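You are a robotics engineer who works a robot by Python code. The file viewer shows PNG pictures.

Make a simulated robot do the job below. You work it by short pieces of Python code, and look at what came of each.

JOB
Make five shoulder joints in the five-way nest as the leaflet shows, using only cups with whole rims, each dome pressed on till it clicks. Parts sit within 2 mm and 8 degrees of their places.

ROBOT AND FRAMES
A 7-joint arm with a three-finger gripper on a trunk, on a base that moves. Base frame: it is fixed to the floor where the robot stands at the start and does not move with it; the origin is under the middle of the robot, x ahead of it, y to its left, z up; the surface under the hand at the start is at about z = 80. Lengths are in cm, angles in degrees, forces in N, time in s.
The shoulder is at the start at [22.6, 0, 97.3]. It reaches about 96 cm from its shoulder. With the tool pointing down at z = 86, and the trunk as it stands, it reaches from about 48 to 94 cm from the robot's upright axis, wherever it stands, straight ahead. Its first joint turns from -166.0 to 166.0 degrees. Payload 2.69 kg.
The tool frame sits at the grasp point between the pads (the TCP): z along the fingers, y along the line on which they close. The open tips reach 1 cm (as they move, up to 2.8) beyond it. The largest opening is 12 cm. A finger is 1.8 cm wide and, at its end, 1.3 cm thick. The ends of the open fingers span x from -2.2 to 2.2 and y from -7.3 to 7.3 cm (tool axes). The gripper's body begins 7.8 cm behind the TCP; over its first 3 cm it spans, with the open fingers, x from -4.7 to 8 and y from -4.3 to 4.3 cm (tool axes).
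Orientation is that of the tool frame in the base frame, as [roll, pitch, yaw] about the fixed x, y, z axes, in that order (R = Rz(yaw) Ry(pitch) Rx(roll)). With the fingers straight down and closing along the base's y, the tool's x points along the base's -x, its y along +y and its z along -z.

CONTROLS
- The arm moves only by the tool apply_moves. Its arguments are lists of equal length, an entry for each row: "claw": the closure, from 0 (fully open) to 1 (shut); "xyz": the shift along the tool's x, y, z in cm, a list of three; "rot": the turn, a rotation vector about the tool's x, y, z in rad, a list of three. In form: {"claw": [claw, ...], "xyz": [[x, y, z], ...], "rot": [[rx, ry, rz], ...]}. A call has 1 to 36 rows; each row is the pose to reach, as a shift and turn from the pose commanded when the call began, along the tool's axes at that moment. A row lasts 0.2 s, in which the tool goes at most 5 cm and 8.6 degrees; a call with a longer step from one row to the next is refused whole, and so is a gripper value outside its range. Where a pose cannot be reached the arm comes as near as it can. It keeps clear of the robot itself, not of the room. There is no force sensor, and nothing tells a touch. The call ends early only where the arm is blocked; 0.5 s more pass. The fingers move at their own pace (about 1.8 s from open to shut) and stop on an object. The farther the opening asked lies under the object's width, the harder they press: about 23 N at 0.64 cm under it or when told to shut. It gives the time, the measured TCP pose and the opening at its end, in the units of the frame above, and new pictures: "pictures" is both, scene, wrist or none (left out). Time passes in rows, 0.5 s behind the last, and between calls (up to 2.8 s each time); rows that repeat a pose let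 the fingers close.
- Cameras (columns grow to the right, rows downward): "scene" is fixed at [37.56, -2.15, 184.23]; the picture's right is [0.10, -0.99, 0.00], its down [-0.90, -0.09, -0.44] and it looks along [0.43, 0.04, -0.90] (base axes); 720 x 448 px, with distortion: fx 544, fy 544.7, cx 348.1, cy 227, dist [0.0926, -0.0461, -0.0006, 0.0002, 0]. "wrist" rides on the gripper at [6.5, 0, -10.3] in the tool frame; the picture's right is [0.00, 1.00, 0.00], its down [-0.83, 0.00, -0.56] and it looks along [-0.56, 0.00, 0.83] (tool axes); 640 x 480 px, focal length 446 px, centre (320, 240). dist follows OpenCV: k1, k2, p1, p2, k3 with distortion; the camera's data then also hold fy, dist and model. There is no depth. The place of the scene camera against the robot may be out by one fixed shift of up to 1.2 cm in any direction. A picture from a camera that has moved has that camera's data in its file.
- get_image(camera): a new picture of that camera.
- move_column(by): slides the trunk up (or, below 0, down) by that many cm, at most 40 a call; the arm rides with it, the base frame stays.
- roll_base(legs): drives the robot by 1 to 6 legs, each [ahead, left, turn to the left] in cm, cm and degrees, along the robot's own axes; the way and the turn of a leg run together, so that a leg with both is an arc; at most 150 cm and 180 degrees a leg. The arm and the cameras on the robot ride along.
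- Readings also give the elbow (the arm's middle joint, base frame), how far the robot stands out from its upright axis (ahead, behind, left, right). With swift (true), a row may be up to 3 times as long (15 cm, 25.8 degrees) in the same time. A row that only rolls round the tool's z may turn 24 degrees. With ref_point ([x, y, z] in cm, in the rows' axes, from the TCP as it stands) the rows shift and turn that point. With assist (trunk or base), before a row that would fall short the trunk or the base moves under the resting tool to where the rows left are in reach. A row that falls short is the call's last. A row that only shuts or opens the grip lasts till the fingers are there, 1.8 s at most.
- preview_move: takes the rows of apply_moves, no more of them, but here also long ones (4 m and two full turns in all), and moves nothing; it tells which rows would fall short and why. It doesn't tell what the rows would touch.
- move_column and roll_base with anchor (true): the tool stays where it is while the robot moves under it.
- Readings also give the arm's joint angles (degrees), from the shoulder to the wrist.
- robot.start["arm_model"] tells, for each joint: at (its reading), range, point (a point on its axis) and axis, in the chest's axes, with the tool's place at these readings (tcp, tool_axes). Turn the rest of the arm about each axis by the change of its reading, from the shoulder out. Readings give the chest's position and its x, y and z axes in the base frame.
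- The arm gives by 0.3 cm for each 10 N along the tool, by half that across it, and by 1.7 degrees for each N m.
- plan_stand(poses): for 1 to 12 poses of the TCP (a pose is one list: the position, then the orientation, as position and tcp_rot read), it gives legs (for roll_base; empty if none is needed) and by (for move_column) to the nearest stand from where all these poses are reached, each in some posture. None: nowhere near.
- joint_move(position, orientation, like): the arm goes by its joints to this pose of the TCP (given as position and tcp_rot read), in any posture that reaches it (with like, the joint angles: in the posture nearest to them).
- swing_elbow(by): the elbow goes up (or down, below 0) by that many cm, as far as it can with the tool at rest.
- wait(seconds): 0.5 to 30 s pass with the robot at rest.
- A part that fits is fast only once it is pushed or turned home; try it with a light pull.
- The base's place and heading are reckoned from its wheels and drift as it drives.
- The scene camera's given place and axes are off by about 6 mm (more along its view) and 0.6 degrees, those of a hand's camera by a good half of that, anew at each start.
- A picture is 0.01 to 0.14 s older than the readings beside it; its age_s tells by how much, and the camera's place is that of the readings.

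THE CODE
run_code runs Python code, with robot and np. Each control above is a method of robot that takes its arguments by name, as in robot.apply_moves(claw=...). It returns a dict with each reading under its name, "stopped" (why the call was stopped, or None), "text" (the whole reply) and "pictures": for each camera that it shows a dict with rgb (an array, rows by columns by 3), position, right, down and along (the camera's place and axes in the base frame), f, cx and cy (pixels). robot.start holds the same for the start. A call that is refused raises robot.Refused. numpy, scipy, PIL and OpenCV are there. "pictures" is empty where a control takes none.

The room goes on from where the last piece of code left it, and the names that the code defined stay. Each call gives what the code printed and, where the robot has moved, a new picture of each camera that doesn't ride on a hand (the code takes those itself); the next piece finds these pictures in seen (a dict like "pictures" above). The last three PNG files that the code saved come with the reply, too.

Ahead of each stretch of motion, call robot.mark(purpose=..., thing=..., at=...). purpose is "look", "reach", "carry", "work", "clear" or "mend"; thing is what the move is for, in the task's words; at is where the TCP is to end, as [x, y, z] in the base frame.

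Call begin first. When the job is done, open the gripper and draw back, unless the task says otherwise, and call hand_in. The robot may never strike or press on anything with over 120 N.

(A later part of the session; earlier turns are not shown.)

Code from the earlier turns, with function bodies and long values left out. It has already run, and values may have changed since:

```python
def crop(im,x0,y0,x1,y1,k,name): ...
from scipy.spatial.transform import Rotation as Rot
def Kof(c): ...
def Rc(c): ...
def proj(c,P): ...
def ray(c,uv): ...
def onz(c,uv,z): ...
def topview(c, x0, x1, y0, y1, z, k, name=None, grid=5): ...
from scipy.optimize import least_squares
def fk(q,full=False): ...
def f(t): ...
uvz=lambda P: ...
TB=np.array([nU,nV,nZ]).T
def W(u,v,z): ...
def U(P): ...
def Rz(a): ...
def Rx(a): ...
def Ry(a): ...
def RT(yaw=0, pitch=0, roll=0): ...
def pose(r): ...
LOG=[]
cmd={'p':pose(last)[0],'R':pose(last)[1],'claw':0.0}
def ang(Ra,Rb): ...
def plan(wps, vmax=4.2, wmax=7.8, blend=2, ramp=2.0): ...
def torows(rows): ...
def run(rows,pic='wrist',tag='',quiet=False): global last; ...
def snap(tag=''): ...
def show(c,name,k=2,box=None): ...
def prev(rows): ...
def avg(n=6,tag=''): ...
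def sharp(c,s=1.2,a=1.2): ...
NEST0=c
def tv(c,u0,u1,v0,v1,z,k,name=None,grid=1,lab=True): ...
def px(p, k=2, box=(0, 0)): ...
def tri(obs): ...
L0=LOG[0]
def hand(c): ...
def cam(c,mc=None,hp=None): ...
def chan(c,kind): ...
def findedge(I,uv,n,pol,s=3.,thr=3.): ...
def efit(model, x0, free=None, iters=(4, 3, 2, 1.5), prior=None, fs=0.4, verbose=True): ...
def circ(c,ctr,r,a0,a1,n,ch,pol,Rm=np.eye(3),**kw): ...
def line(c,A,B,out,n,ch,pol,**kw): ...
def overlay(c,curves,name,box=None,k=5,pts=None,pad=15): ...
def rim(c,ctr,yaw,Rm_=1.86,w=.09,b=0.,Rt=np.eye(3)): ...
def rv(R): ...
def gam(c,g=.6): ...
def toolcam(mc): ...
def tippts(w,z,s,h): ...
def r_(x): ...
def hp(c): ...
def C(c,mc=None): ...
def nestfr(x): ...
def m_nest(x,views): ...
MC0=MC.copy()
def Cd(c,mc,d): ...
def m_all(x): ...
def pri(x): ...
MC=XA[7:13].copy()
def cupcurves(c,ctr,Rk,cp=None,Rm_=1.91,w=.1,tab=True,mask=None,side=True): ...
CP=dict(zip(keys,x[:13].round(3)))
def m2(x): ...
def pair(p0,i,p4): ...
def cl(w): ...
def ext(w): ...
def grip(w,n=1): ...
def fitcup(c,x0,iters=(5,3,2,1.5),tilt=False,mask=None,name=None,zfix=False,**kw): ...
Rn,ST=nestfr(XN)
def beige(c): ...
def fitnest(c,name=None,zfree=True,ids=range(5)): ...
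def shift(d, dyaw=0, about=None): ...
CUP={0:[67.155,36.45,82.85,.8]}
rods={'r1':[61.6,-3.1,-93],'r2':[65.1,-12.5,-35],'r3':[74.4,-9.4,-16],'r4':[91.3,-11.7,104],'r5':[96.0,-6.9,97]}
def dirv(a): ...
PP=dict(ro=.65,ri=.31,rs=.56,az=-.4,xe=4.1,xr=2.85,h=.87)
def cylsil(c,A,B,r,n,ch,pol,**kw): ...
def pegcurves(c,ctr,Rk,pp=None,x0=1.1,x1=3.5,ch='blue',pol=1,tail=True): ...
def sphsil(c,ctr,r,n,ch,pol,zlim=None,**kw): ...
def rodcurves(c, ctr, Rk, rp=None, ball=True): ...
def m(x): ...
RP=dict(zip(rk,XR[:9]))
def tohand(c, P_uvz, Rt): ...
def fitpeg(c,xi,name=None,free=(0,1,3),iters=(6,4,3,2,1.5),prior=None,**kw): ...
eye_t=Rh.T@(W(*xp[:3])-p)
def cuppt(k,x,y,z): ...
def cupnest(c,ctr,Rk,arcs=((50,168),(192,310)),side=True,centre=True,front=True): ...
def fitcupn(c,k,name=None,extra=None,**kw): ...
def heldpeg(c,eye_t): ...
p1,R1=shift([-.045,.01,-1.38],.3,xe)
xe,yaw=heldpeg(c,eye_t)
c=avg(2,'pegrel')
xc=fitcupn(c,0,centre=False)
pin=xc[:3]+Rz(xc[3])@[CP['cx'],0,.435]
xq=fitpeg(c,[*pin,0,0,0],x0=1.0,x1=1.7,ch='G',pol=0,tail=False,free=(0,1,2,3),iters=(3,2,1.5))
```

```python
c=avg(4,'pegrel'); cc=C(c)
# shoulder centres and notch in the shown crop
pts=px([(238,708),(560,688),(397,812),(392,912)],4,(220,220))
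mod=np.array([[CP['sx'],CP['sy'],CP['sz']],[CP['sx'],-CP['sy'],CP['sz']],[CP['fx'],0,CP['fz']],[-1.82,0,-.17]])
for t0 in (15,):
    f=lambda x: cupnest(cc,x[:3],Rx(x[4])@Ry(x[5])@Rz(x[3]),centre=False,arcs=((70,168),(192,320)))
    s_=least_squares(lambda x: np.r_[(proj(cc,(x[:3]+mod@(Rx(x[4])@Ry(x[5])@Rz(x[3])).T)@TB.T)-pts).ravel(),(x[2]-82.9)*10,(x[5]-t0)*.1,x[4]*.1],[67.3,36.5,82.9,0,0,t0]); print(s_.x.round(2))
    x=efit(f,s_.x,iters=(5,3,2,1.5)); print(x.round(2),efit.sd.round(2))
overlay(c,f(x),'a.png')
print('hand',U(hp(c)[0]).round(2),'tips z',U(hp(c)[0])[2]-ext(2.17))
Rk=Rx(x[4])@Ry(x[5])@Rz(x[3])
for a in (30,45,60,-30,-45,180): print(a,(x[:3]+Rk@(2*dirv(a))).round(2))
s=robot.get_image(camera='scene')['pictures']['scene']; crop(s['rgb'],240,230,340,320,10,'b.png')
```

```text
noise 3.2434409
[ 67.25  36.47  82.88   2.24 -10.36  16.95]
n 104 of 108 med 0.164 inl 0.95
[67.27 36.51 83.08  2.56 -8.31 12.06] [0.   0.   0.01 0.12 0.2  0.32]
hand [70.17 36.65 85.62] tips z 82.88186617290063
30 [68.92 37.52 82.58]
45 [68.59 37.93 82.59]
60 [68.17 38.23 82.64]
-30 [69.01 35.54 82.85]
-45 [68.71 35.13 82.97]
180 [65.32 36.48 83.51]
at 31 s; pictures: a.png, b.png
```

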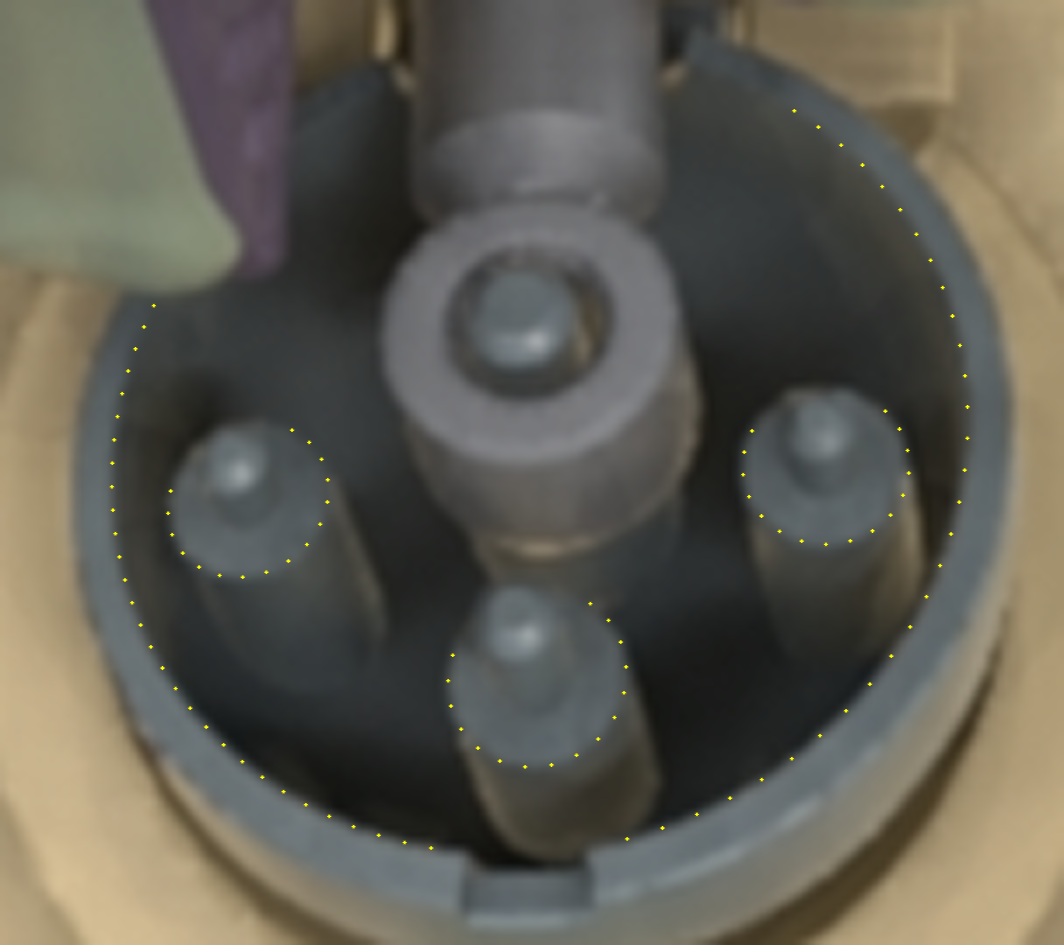

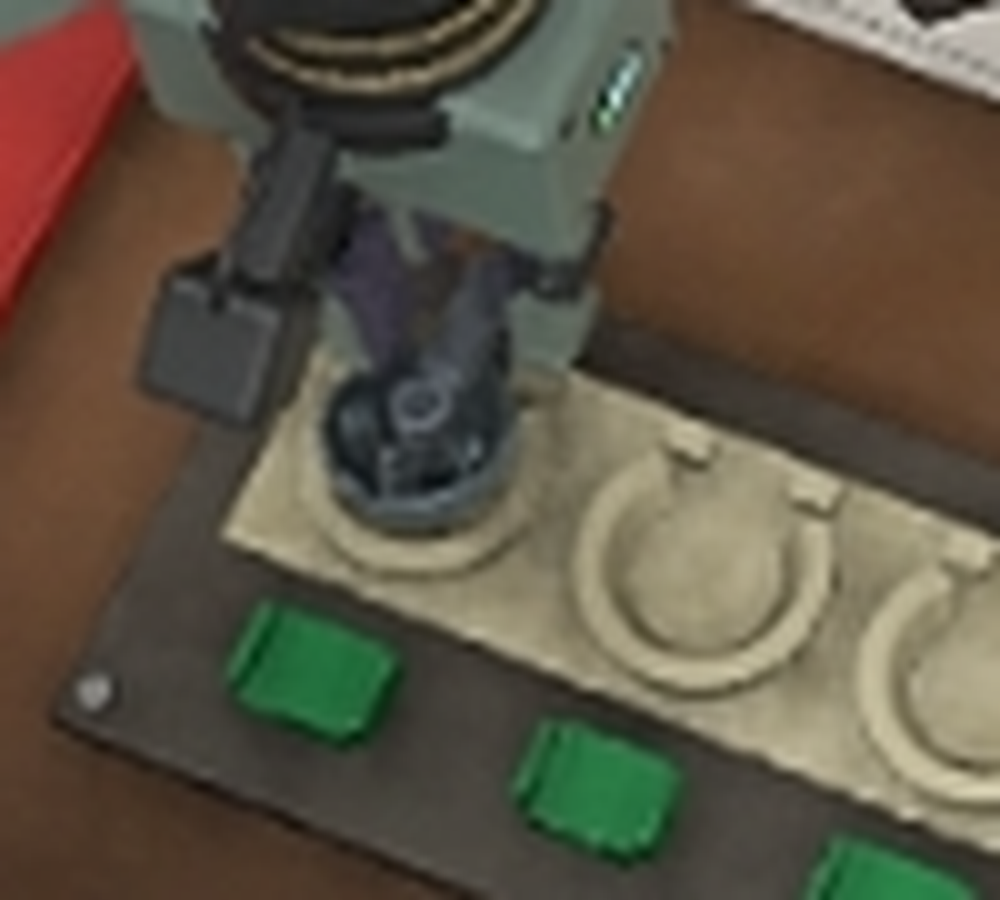

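```python
cp_=[q for q in LOG if q['tag']=='pegon'][-1]; cc=C(cp_)
f=lambda x: cupnest(cc,x[:3],Rx(x[4])@Ry(x[5])@Rz(x[3]),centre=False,arcs=((70,168),(192,320)))
x=efit(f,[67.135,36.54,82.86,0,0,0],iters=(3,2,1.5)); print('before opening',x.round(2),efit.sd.round(2))
def fit6(c,k,x0=None,name=None,**kw):
    cc=C(c); kw.setdefault('centre',False); f=lambda x: cupnest(cc,x[:3],Rx(x[4])@Ry(x[5])@Rz(x[3]),**kw)
    x=efit(f,x0 if x0 is not None else [*CUP[k],0,0],iters=(6,4,3,2,1.5))
    if name: overlay(c,f(x),name)
    return x
p1,R1=shift([0,0,2.2])
robot.mark(purpose='clear',thing='peg 1',at=p1.tolist())
run(plan([(p1,R1,None,.9)]),pic=None,tag='up')
c=avg(2,'afterpeg'); print(fit6(c,0,name='b.png').round(2)); show(c,'a.png',4,(220,220,420,480))
```

```text
n 106 of 108 med 0.114 inl 0.95
before opening [67.12 36.54 82.91 -0.34 -1.05  1.59] [0.   0.   0.01 0.08 0.23 0.35]
up t 32.6 uvz [70.32 36.6  87.78] err [ 0.1  -0.04 -0.08] rerr [ 0.2 -0.1  0.2] w 2.17 q [-64.9, 102.5, 73.6, 122.8, 70.7, 96.7, 134.9] elb [ 42.  59. 106.] trunk [-55.0, 6.3]
noise 4.4117527
n 108 of 108 med 0.094 inl 0.99
[66.98 36.33 82.89  2.07 -1.16  1.9 ]
at 33 s; pictures: scene, b.png, a.png
```

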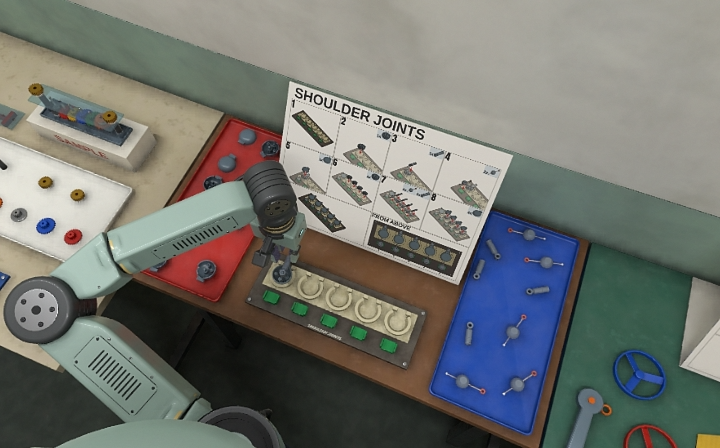

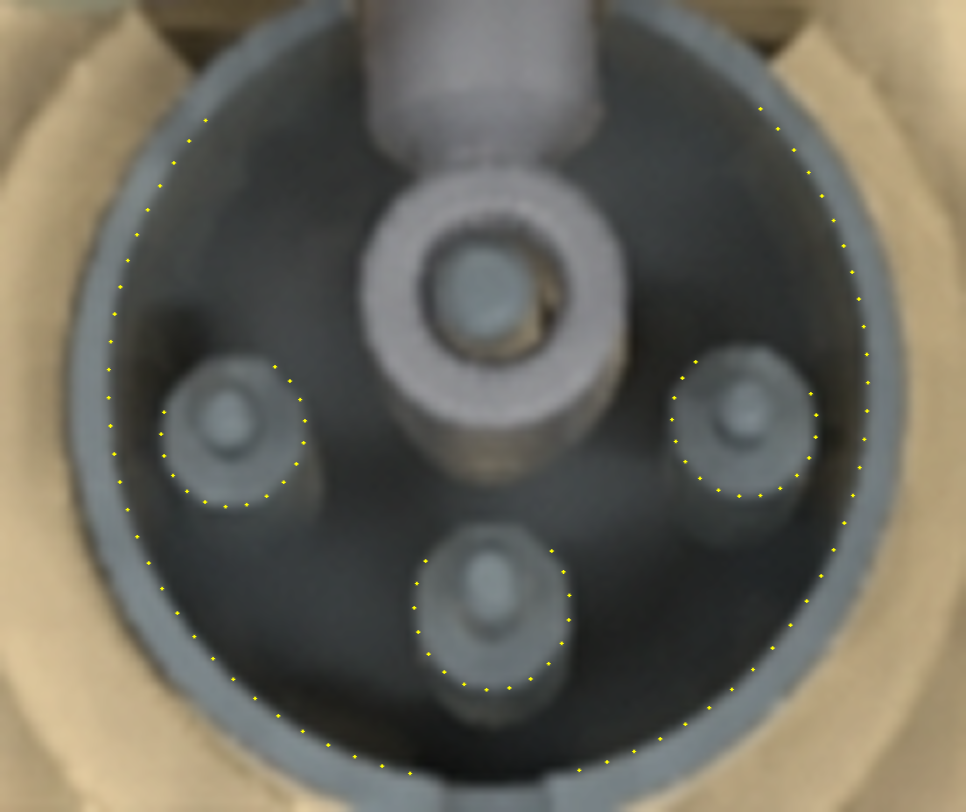

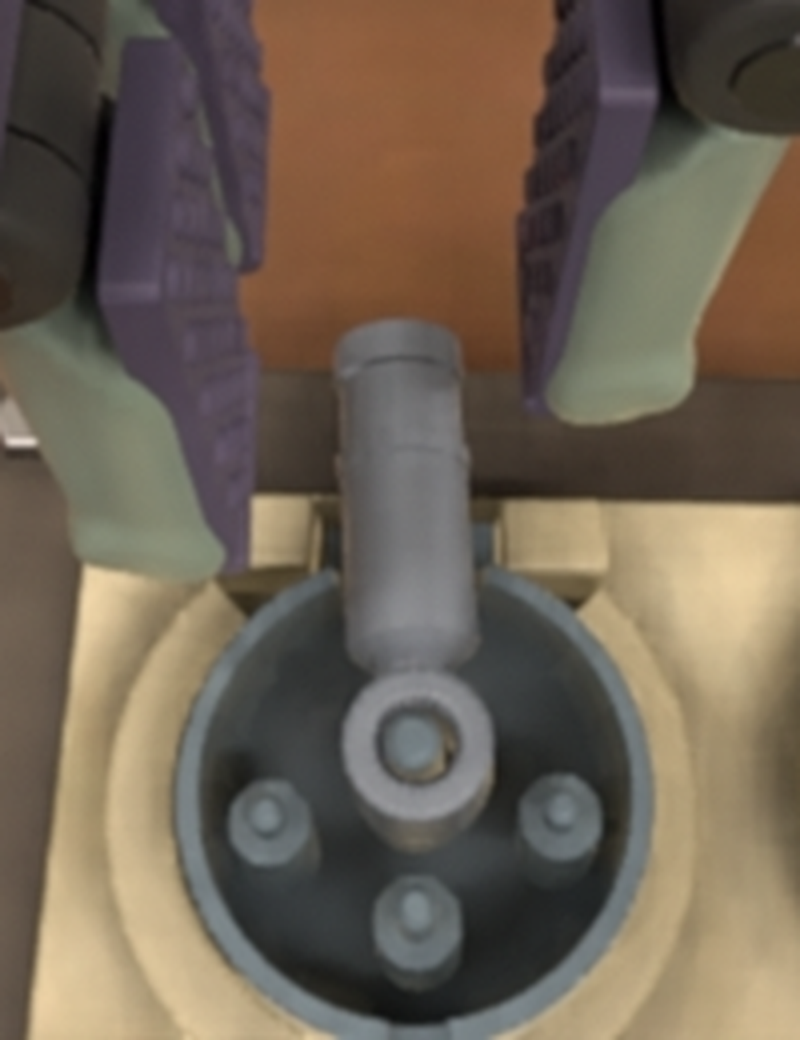

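```python
c=avg(3,'afterpeg'); xn,st=fitnest(c); x6=fit6(c,0); print(xn.round(3),x6.round(2),'off',(x6[:2]-st[0][:2]).round(3),x6[2]-xn[3])
CUP[0]=[ST[0][0]+x6[0]-st[0][0],ST[0][1]+x6[1]-st[0][1],82.87,x6[3]]
_ext=ext
def tipext(w): return _ext(w)+.21
rods['r3']=[74.0,-9.226,-16.66]
hov=W(74.0,-9.226,87.0); p=cmd['p']
rows=plan([(p*.9+hov*.1+[0,0,1.8],RT(-1),cl(2.6)),(p*.1+hov*.9+[0,0,2.6],RT(-15),cl(3.6)),(hov+[0,0,1.2],RT(-16.7),cl(3.6),2.5),(hov,None,None,1.5)])
print(len(rows),prev(rows))
robot.mark(purpose='reach',thing='rod 1 by its ball',at=W(74.0,-9.226,83.8).tolist())
run(rows,pic=None,tag='hover'); c=avg(3,'r3hover'); show(c,'a.png')
def fitrod(c,xi,name=None,free=(0,1,3),iters=(6,4,3,2,1.5),prior=None,**kw):
    cc=C(c); f=lambda x: rodcurves(cc,x[:3],Rz(x[3])@Ry(x[4])@Rx(x[5]),**kw)
    x=efit(f,np.r_[xi,0,0][:6],free=free,iters=iters,prior=prior)
    if name: overlay(c,f(x),name)
    return x
xr=fitrod(c,[74,-9.226,82.535,-16.66],name='b.png'); print(xr.round(3),fitrod(c,xr,free=range(6)).round(3),U(hp(c)[0]).round(3))
```

```text
noise 4.0146685
n 186 of 420 med 0.167 inl 0.91
n 108 of 108 med 0.089 inl 0.99
[67.072 24.029  0.005 82.082] [66.98 36.33 82.89  2.06 -1.18  1.94] off [-0.087 -0.098] 0.8034309056359774
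15 every row is in reach
hover t 36.0 uvz [74.   -9.32 87.02] err [-0.   -0.1   0.02] rerr [ 0.04 -0.22 -0.1 ] w 3.61 q [8.5, 108.3, 87.4, 94.2, 71.7, 91.1, 110.4] elb [ 68.  26. 109.] trunk [-55.0, 6.3]
noise 4.3474903
n 149 of 152 med 0.16 inl 0.99
n 150 of 152 med 0.149 inl 0.98
[ 73.898  -9.195  82.535 -16.437   0.      0.   ] [ 73.911  -9.197  82.514 -16.41    0.054  -0.202] [74.013 -9.295 87.004]
at 36 s; pictures: scene, a.png, b.png
```

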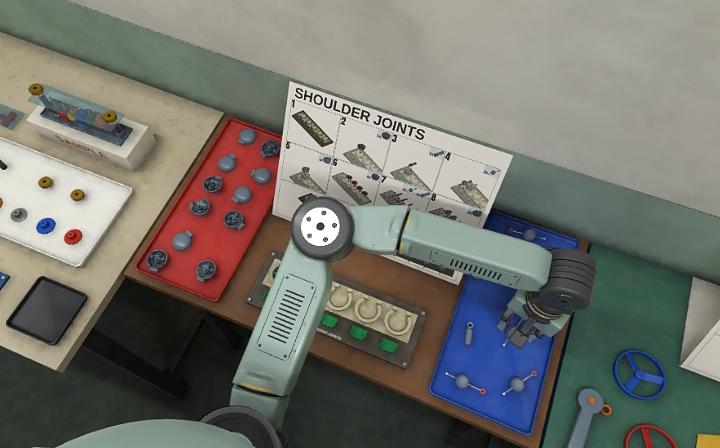

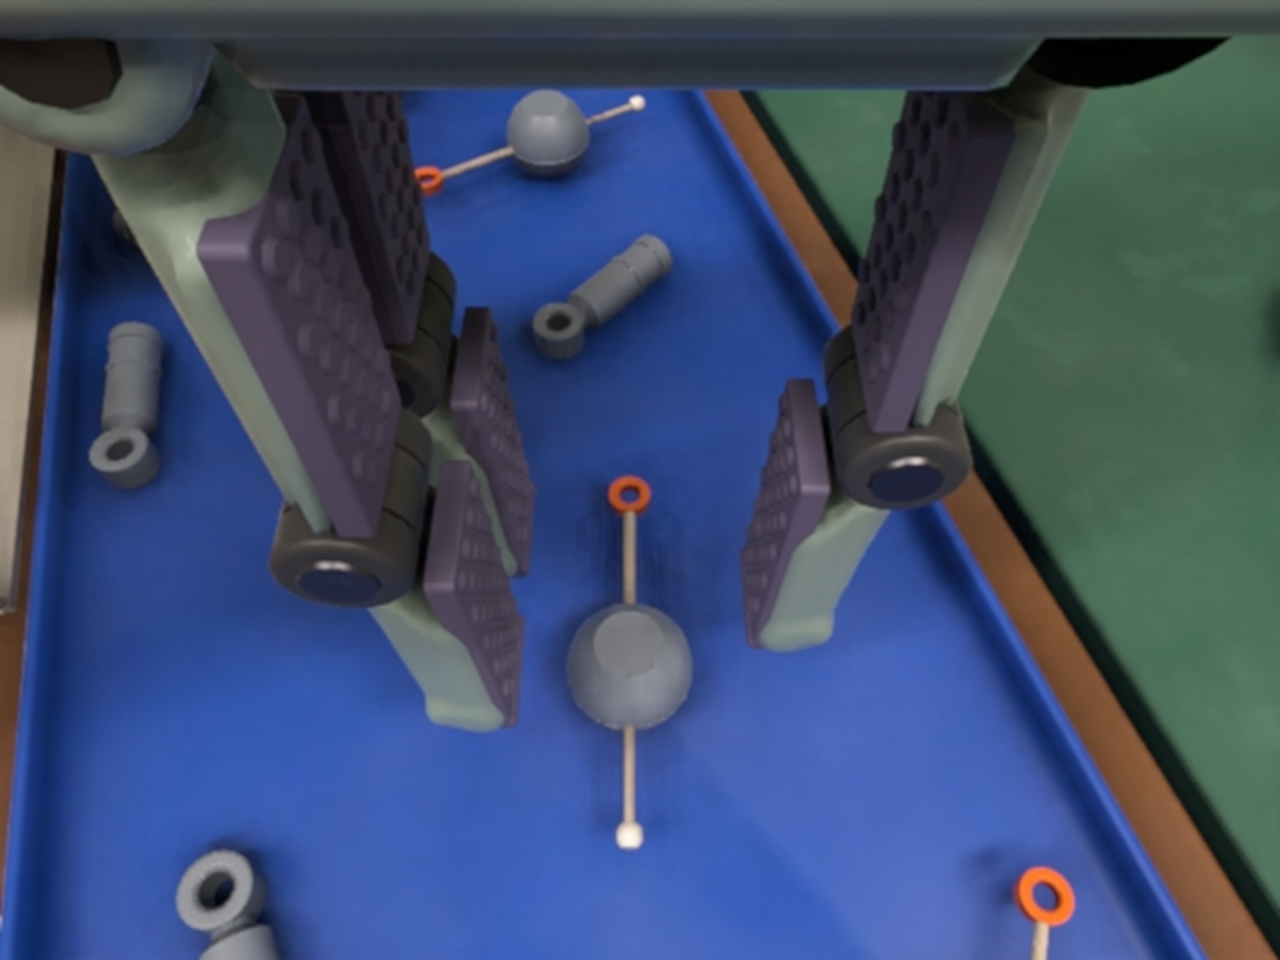

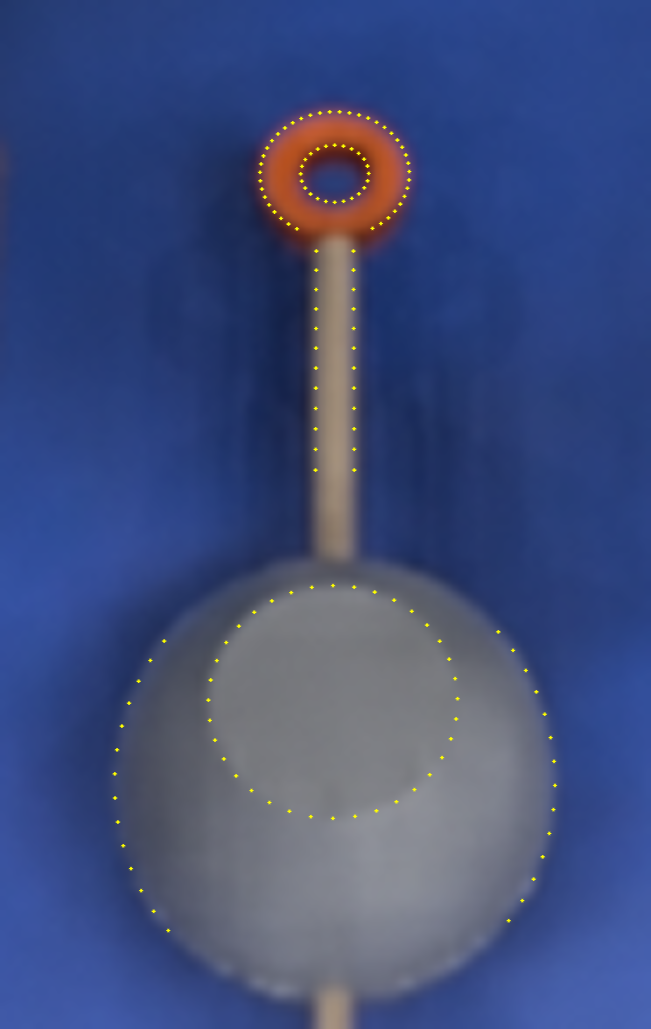

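```python
xr=fitrod(c,[73.9,-9.2,82.52,-16.4]); g=xr[:3].copy(); g[2]=xr[2]+1.38
p1,R1=tohand(c,g,RT(xr[3]))
robot.mark(purpose='reach',thing='rod 1 by its ball',at=p1.tolist())
run(plan([(p1+[0,0,1.6],R1,cl(3.2),1.5),(p1,R1,None,.9)]),pic=None,tag='down')
c=avg(2,'r3down'); print(fitrod(c,xr).round(3),fitrod(c,xr,free=range(6)).round(3),U(hp(c)[0]).round(3))
run(grip(1.6),pic=None,tag='close')
c=avg(3,'r3held'); show(c,'a.png'); print(fitrod(c,xr,name='b.png',ball=False).round(3),fitrod(c,xr,free=range(6),ball=False).round(3),U(hp(c)[0]).round(3))
```

```text
n 149 of 152 med 0.144 inl 0.99
down t 37.4 uvz [73.77 -9.13 83.82] err [-0.12 -0.   -0.08] rerr [0.09 0.01 0.05] w 3.29 q [8.0, 106.1, 89.5, 96.1, 73.9, 88.7, 109.4] elb [ 69.  26. 107.] trunk [-55.0, 6.3]
noise 1.1817899
n 145 of 152 med 0.186 inl 0.92
n 145 of 152 med 0.191 inl 0.92
[ 73.833  -9.24   82.52  -16.5     0.      0.   ] [ 73.859  -9.246  82.476 -16.353  -0.103  -0.668] [73.873 -9.163 83.878]
close t 38.6 uvz [73.79 -9.14 83.81] err [-0.11 -0.01 -0.09] rerr [0.09 0.01 0.05] w 2.33 q [8.0, 106.1, 89.6, 96.1, 73.9, 88.7, 109.4] elb [ 69.  26. 107.] trunk [-55.0, 6.3]
noise 1.3277851
n 123 of 124 med 0.235 inl 0.98
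n 123 of 124 med 0.214 inl 0.98
[ 73.866  -9.177  82.52  -16.938   0.      0.   ] [ 73.874  -9.18   82.506 -16.97    0.004   0.129] [73.878 -9.164 83.873]
at 39 s; pictures: scene, a.png, b.png
```

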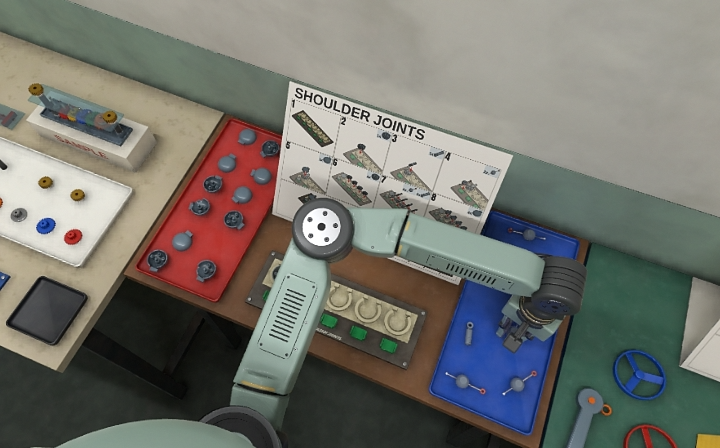

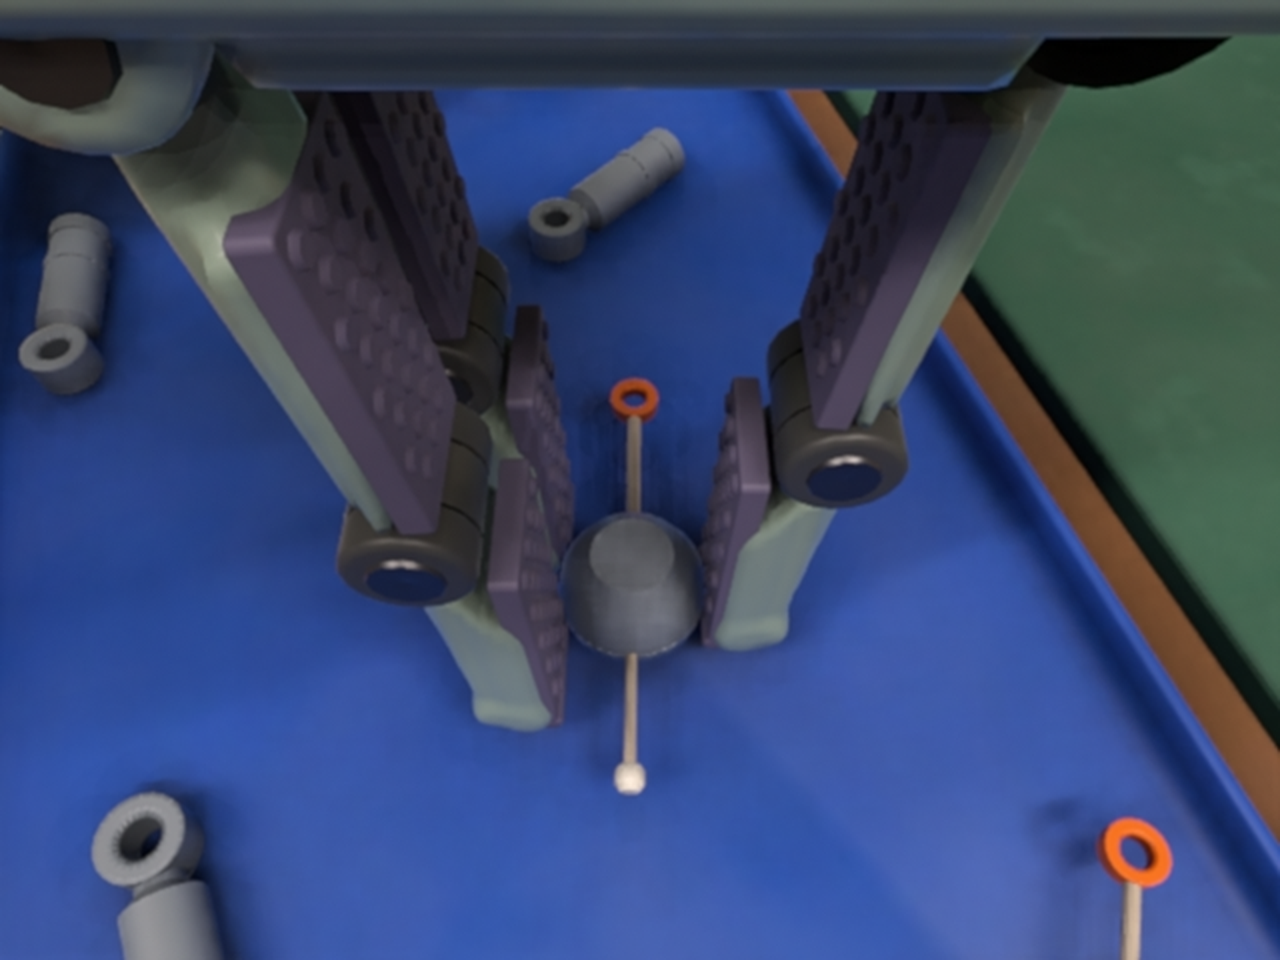

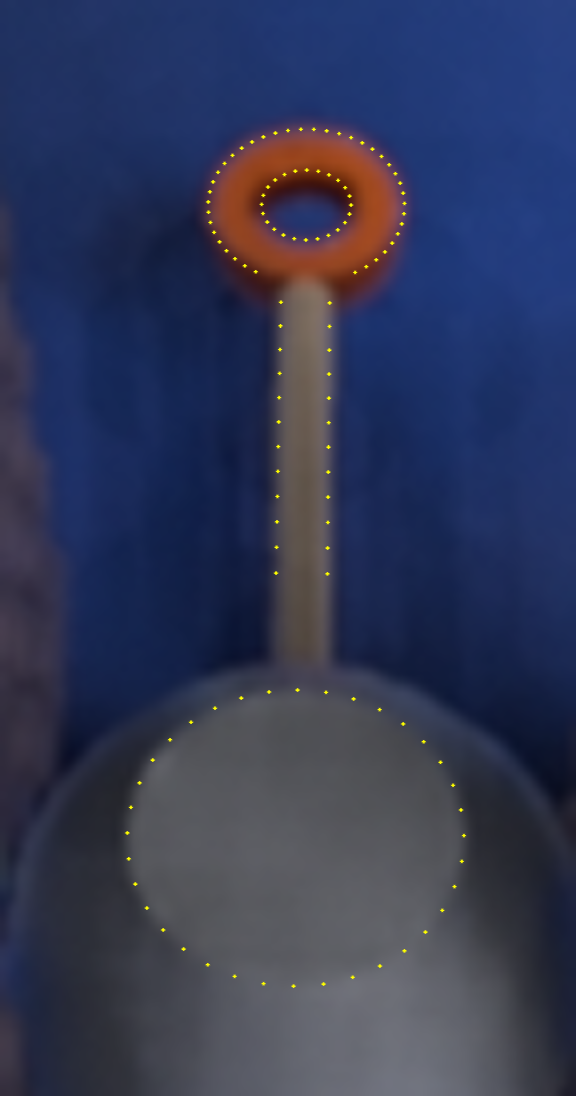

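```python
def inhand(c,x):
    p,Rh=hp(c); return Rh.T@(W(*x[:3])-p), Rh.T@TB@Rz(x[3])@Ry(x[4])@Rx(x[5])
def fromhand(c,ih):
    p,Rh=hp(c); e=Rot.from_matrix(TB.T@Rh@ih[1]).as_euler('ZYX',degrees=True); return np.r_[U(p+Rh@ih[0]),e]
def handfor(ih,P,Rk):
    Rh=TB@Rk@ih[1].T; return W(*P)-Rh@ih[0],Rh
xr=fitrod(c,[73.87,-9.18,82.5,-16.95,0,0],ball=False); IH=inhand(c,xr); print(IH[0].round(3))
def rodgoal(k,pin,h,vball=None):
    # ball-top pose with the eye's top h above the rim at the pin
    vb=(ST[k][1]*.7+.3*pin[1]) if vball is None else vball
    yaw=np.degrees(np.arcsin((pin[1]-vb)/RP['L'])); return pin+[0,0,h]-Rz(yaw)@[RP['L'],0,RP['ez']],yaw
P,yaw=rodgoal(0,cuppt(0,CP['fx'],0,0),1.2); hov,Rt=handfor(IH,P,Rz(yaw)); p=cmd['p']; print(P,yaw)
rows=plan([(p+[0,0,2.6],None,None,1.8),(p*.88+hov*.12+[0,0,5.0],RT(-15),None),(p*.05+hov*.95+[0,0,3.4],Rt,None),(hov+[0,0,2.2],Rt,None,2),(hov,Rt,None,1.0)])
print(len(rows),prev(rows))
robot.mark(purpose='carry',thing='rod 1 onto the front pin and green rest',at=(hov-[0,0,1.1]).tolist())
run(rows,pic=None,tag='hover'); c=avg(2,'rodover'); show(c,'a.png')
```

```text
n 123 of 124 med 0.218 inl 0.98
[-0.006 -0.014  1.373]
[62.10642303 36.39405633 85.03407221] -1.405433776859197
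18 every row is in reach
hover t 42.5 uvz [62.08 36.45 86.35] err [-0.02  0.04 -0.06] rerr [ 0.02  0.22 -0.01] w 2.33 q [-76.5, 100.4, 69.7, 137.0, 67.8, 95.9, 134.5] elb [ 35.  60. 105.] trunk [-55.0, 6.3]
noise 1.4507378
at 43 s; pictures: scene, a.png
```

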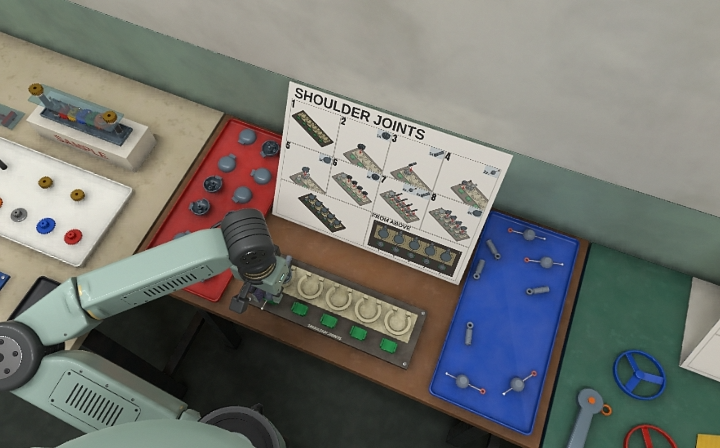

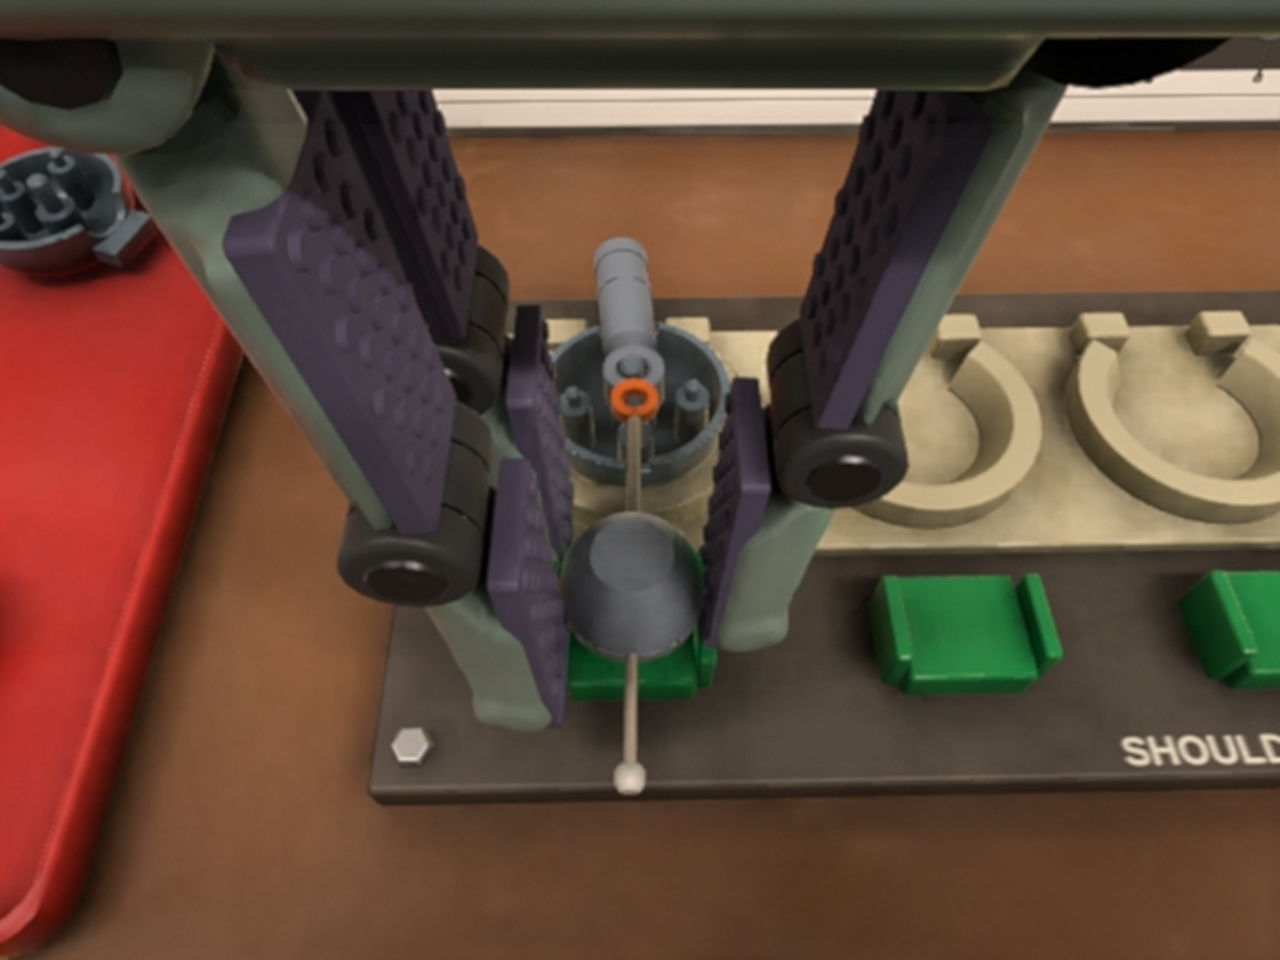

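```python
def heldrod(c,ih):
    x=fromhand(c,ih); cc=C(c); Rk=Rz(x[3])@Ry(x[4])@Rx(x[5]); e=x[:3]+Rk@[RP['L'],0,RP['ez']]
    f=lambda y: [circ(cc,y,RP['ro'],-150,150,40,'R',-1,Rk),circ(cc,y,RP['ri'],0,345,24,'R',1,Rk)]
    y=efit(f,e,free=[0,1],iters=(4,3,2,1.5)); g=lambda y:[circ(cc,y,RP['tr'],0,350,36,'G',0,Rk,thr=.8)]
    b=efit(g,x[:3],free=[0,1],iters=(2,1.5)); print('eye moved',(y-e).round(3),'ball moved',(b-x[:3]).round(3)); heldrod.curves=f(y)+g(b)
    return y,x
c=avg(5,'rodover'); arcs=((28,75),(125,168),(192,235),(280,332))
xc=fitcupn(c,0,centre=False,arcs=arcs); xe,xb=heldrod(c,IH)
pin=xc[:3]+Rz(xc[3])@[CP['fx'],0,0]; print('pin-eye',(pin-xe).round(3),xb.round(2))
x6=fit6(c,0,[*xc,0,0],arcs=arcs); print(x6.round(2),(x6[:3]+Rx(x6[4])@Ry(x6[5])@Rz(x6[3])@[CP['fx'],0,.2]-xe).round(3))
overlay(c,fitcupn.curves+heldrod.curves,'a.png')
```

```text
noise 3.5575168
n 174 of 420 med 0.144 inl 0.98
n 151 of 168 med 0.369 inl 0.7
nest [67.199 24.021  0.043 82.04 ] cup [67.197 36.35  82.81   2.65 ] off [ 0.008 -0.072]
n 63 of 64 med 0.395 inl 0.9
n 36 of 36 med 0.213 inl 0.86
eye moved [ 0.001 -0.003  0.   ] ball moved [ 0.009 -0.     0.   ]
pin-eye [ 0.18  -0.02  -1.226] [62.07 36.42 85.01 -1.48  0.17  0.03]
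n 156 of 168 med 0.131 inl 0.92
[67.22 36.34 82.76  1.82 -1.27  1.28] [ 0.204 -0.004 -1.049]
at 43 s; pictures: a.png
```

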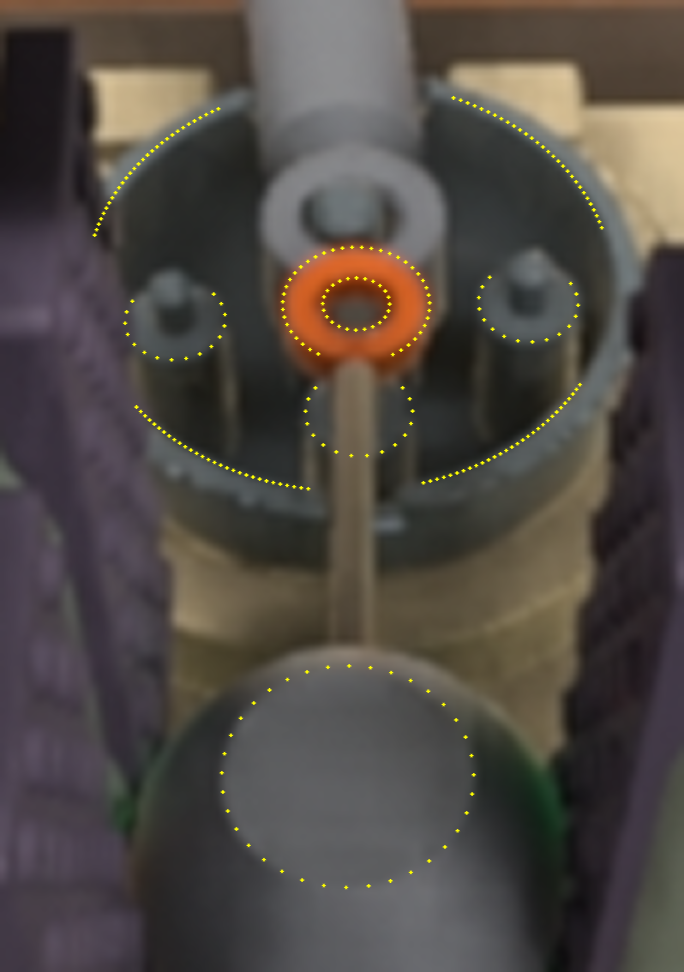

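```python
p1,R1=shift([.17,-.015,-1.07])
robot.mark(purpose='carry',thing='rod 1 onto the front pin and green rest',at=p1.tolist())
run(plan([(p1+[0,0,.8],R1,None,.3),(p1,R1,None,.3)],blend=1),pic=None,tag='thread')
c=avg(4,'rodon'); xc=fitcupn(c,0,centre=False,front=False,arcs=arcs); xe,xb=heldrod(c,IH)
pin=xc[:3]+Rz(xc[3])@[CP['fx'],0,0]; print('pin-eye',(pin-xe).round(3),xb.round(2))
x6=fit6(c,0,[*xc,0,0],arcs=arcs,front=False); print(x6.round(2))
show(sharp(c,1,.6),'a.png',8,(255,120,385,300))
```

```text
thread t 43.7 uvz [62.26 36.42 85.41] err [-0.01  0.02  0.07] rerr [ 0.01  0.12 -0.01] w 2.33 q [-76.2, 99.8, 71.4, 137.4, 69.4, 95.2, 134.3] elb [ 36.  60. 105.] trunk [-55.0, 6.3]
noise 2.5341852
n 156 of 420 med 0.13 inl 0.97
n 139 of 152 med 0.094 inl 0.94
nest [67.168 24.036 -0.032 82.017] cup [67.224 36.355 82.787  2.583] off [ 0.049 -0.081]
n 61 of 64 med 0.306 inl 0.82
n 34 of 36 med 0.179 inl 0.88
eye moved [0.005 0.001 0.   ] ball moved [ 0.004 -0.001  0.   ]
pin-eye [ 0.021  0.052 -0.216] [62.25 36.36 83.98 -1.56  0.17 -0.02]
n 139 of 152 med 0.112 inl 0.94
[67.28 36.35 82.72  2.65 -0.1  -0.37]
at 44 s; pictures: scene, a.png
```

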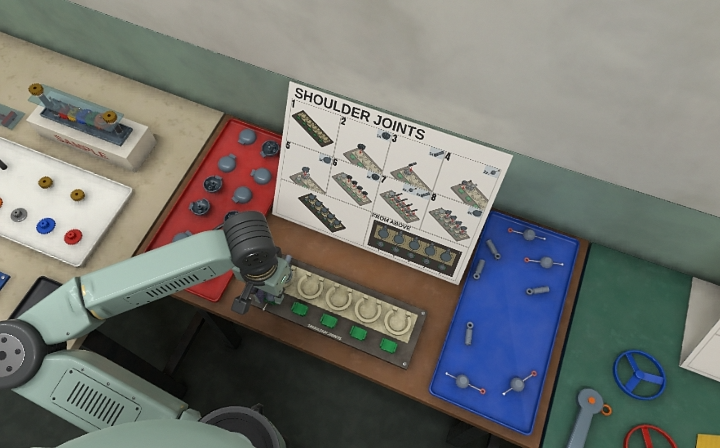

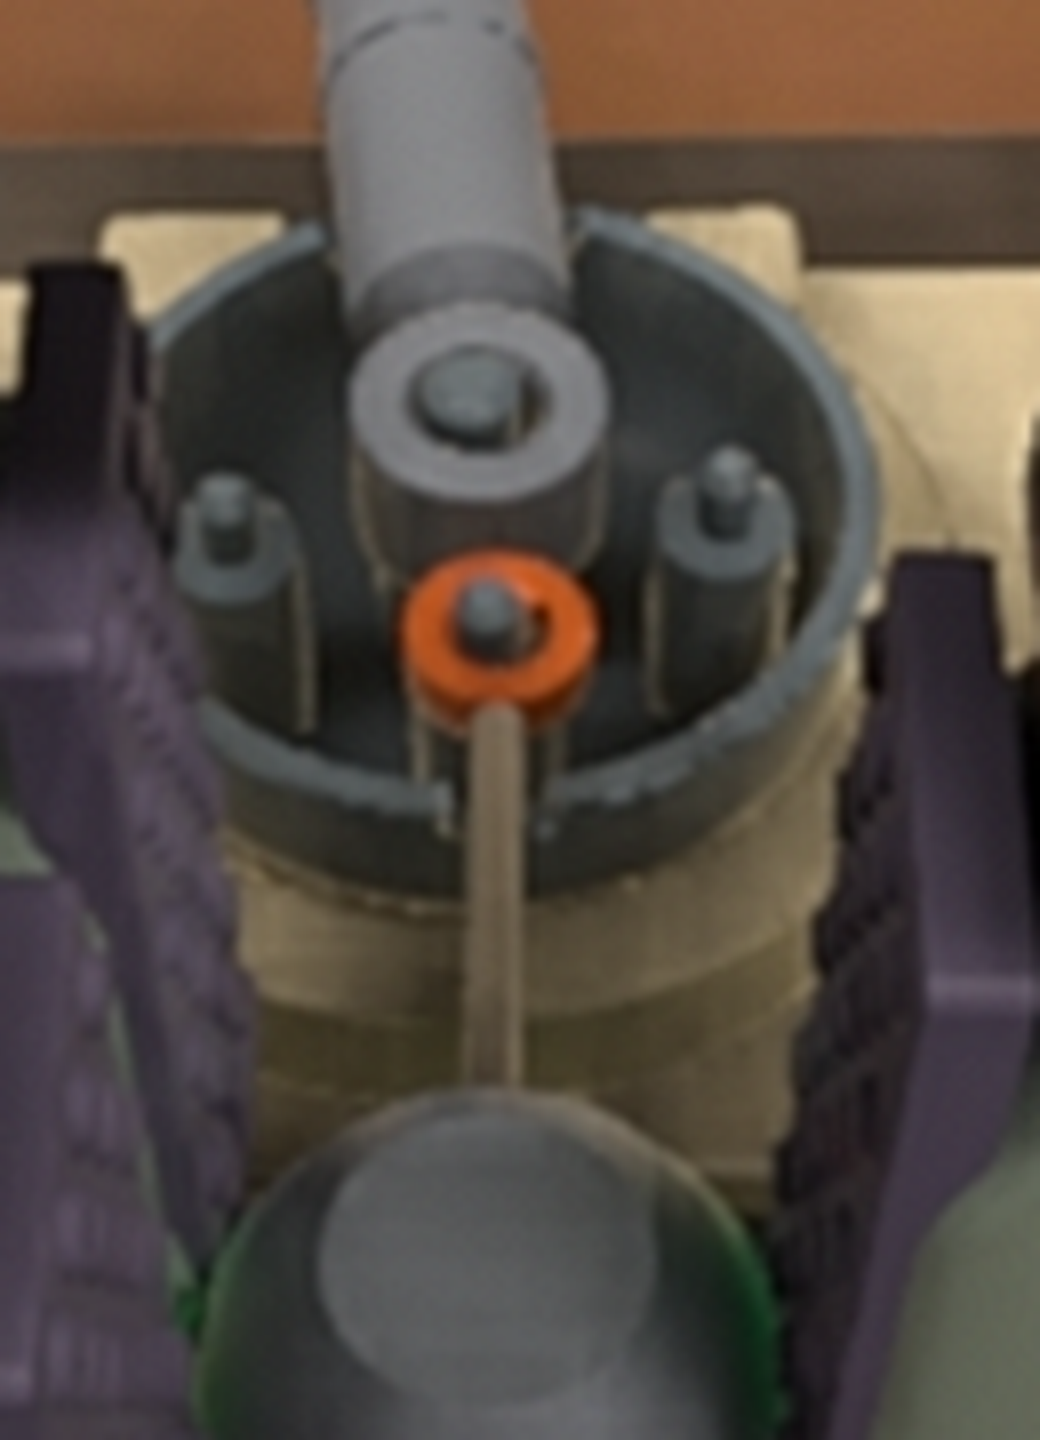

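```python
robot.mark(purpose='clear',thing='rod 1',at=cmd['p'].tolist())
run(grip(3.3),pic=None,tag='open')
c=avg(3,'rodrel'); show(sharp(c,1,.6),'a.png',5,(225,110,415,410))
def lastof(tag): return [q for q in LOG if q['tag']==tag][-1]
views=[NEST0,L0,lastof('s1hover'),lastof('s1rel'),lastof('pegover'),lastof('afterpeg'),lastof('rodover'),lastof('rodrel')]
masks=[beige(v) for v in views]
vis=[[i for i in range(5) if -40<proj(C(v),W(*(ST[i]+[0,0,82.1])))[0]<680] for v in views]
init=[]
for v in views:
    xn,_=fitnest(v); init.append([67.138-xn[0],24.047-xn[1],82.1-xn[3],0,0,0])
def mB(x):
    mc=np.r_[x[:3],MC[3:]]; D=x[10:].reshape(-1,6); Rn,st=nestfr([x[3],x[4],x[5],6.2]); cs=[]
    for v,mk,ids,d in zip(views,masks,vis,D):
        cc=Cd(v,mc,d)
        for i in ids:
            ctr=st[i]+[0,0,x[6]]
            cs.append(circ(cc,ctr,x[7],50,310,36,'L',-1,Rn,thr=2,mask=mk,b=x[9])); cs.append(circ(cc,ctr,x[8],50,310,36,'L',1,Rn,thr=2,mask=mk,b=-x[9]))
    return cs
x=efit(mB,np.r_[MC[:3],67.138,24.047,0,82.1,2.597,2.009,0,np.ravel(init)],iters=(2,1.5),prior=lambda x: np.r_[(x[:3]-MC0[:3])/.3,(x[10:].reshape(-1,6)/[.05,.05,.05,.05,.05,.05]).ravel()]*.5)
print(x[:10].round(3),efit.sd[:10].round(3)); print(x[10:].reshape(-1,6).round(2))
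```

```text
open t 44.5 uvz [62.16 36.41 85.34] err [-0.11  0.01  0.  ] rerr [ 0.01  0.12 -0.01] w 3.39 q [-76.2, 99.7, 71.5, 137.5, 69.6, 95.1, 134.2] elb [ 36.  60. 105.] trunk [-55.0, 6.3]
noise 1.1191801
n 503 of 560 med 0.086 inl 1.0
n 179 of 560 med 0.082 inl 1.0
n 256 of 420 med 0.11 inl 0.98
n 175 of 280 med 0.154 inl 0.94
n 157 of 280 med 0.194 inl 0.92
n 186 of 420 med 0.167 inl 0.91
n 174 of 420 med 0.144 inl 0.98
n 176 of 420 med 0.147 inl 0.93
n 927 of 1728 med 0.112 inl 0.96
[-0.029  0.071  0.078 67.136 24.082  0.017 82.07   2.592  2.016  0.08 ] [0.018 0.037 0.032 0.015 0.011 0.032 0.01  0.001 0.001 0.025]
[[ 0.    0.02  0.01 -0.   -0.    0.04]
 [-0.01 -0.02 -0.01 -0.01  0.01 -0.  ]
 [-0.02 -0.06  0.02 -0.01  0.   -0.  ]
 [-0.01 -0.    0.01  0.01 -0.   -0.08]
 [ 0.03  0.   -0.02  0.01 -0.01 -0.01]
 [ 0.07  0.03 -0.   -0.   -0.01  0.  ]
 [-0.04  0.03  0.02  0.    0.01 -0.01]
 [ 0.01 -0.03 -0.06  0.    0.01  0.01]]
at 45 s; pictures: scene, a.png
```

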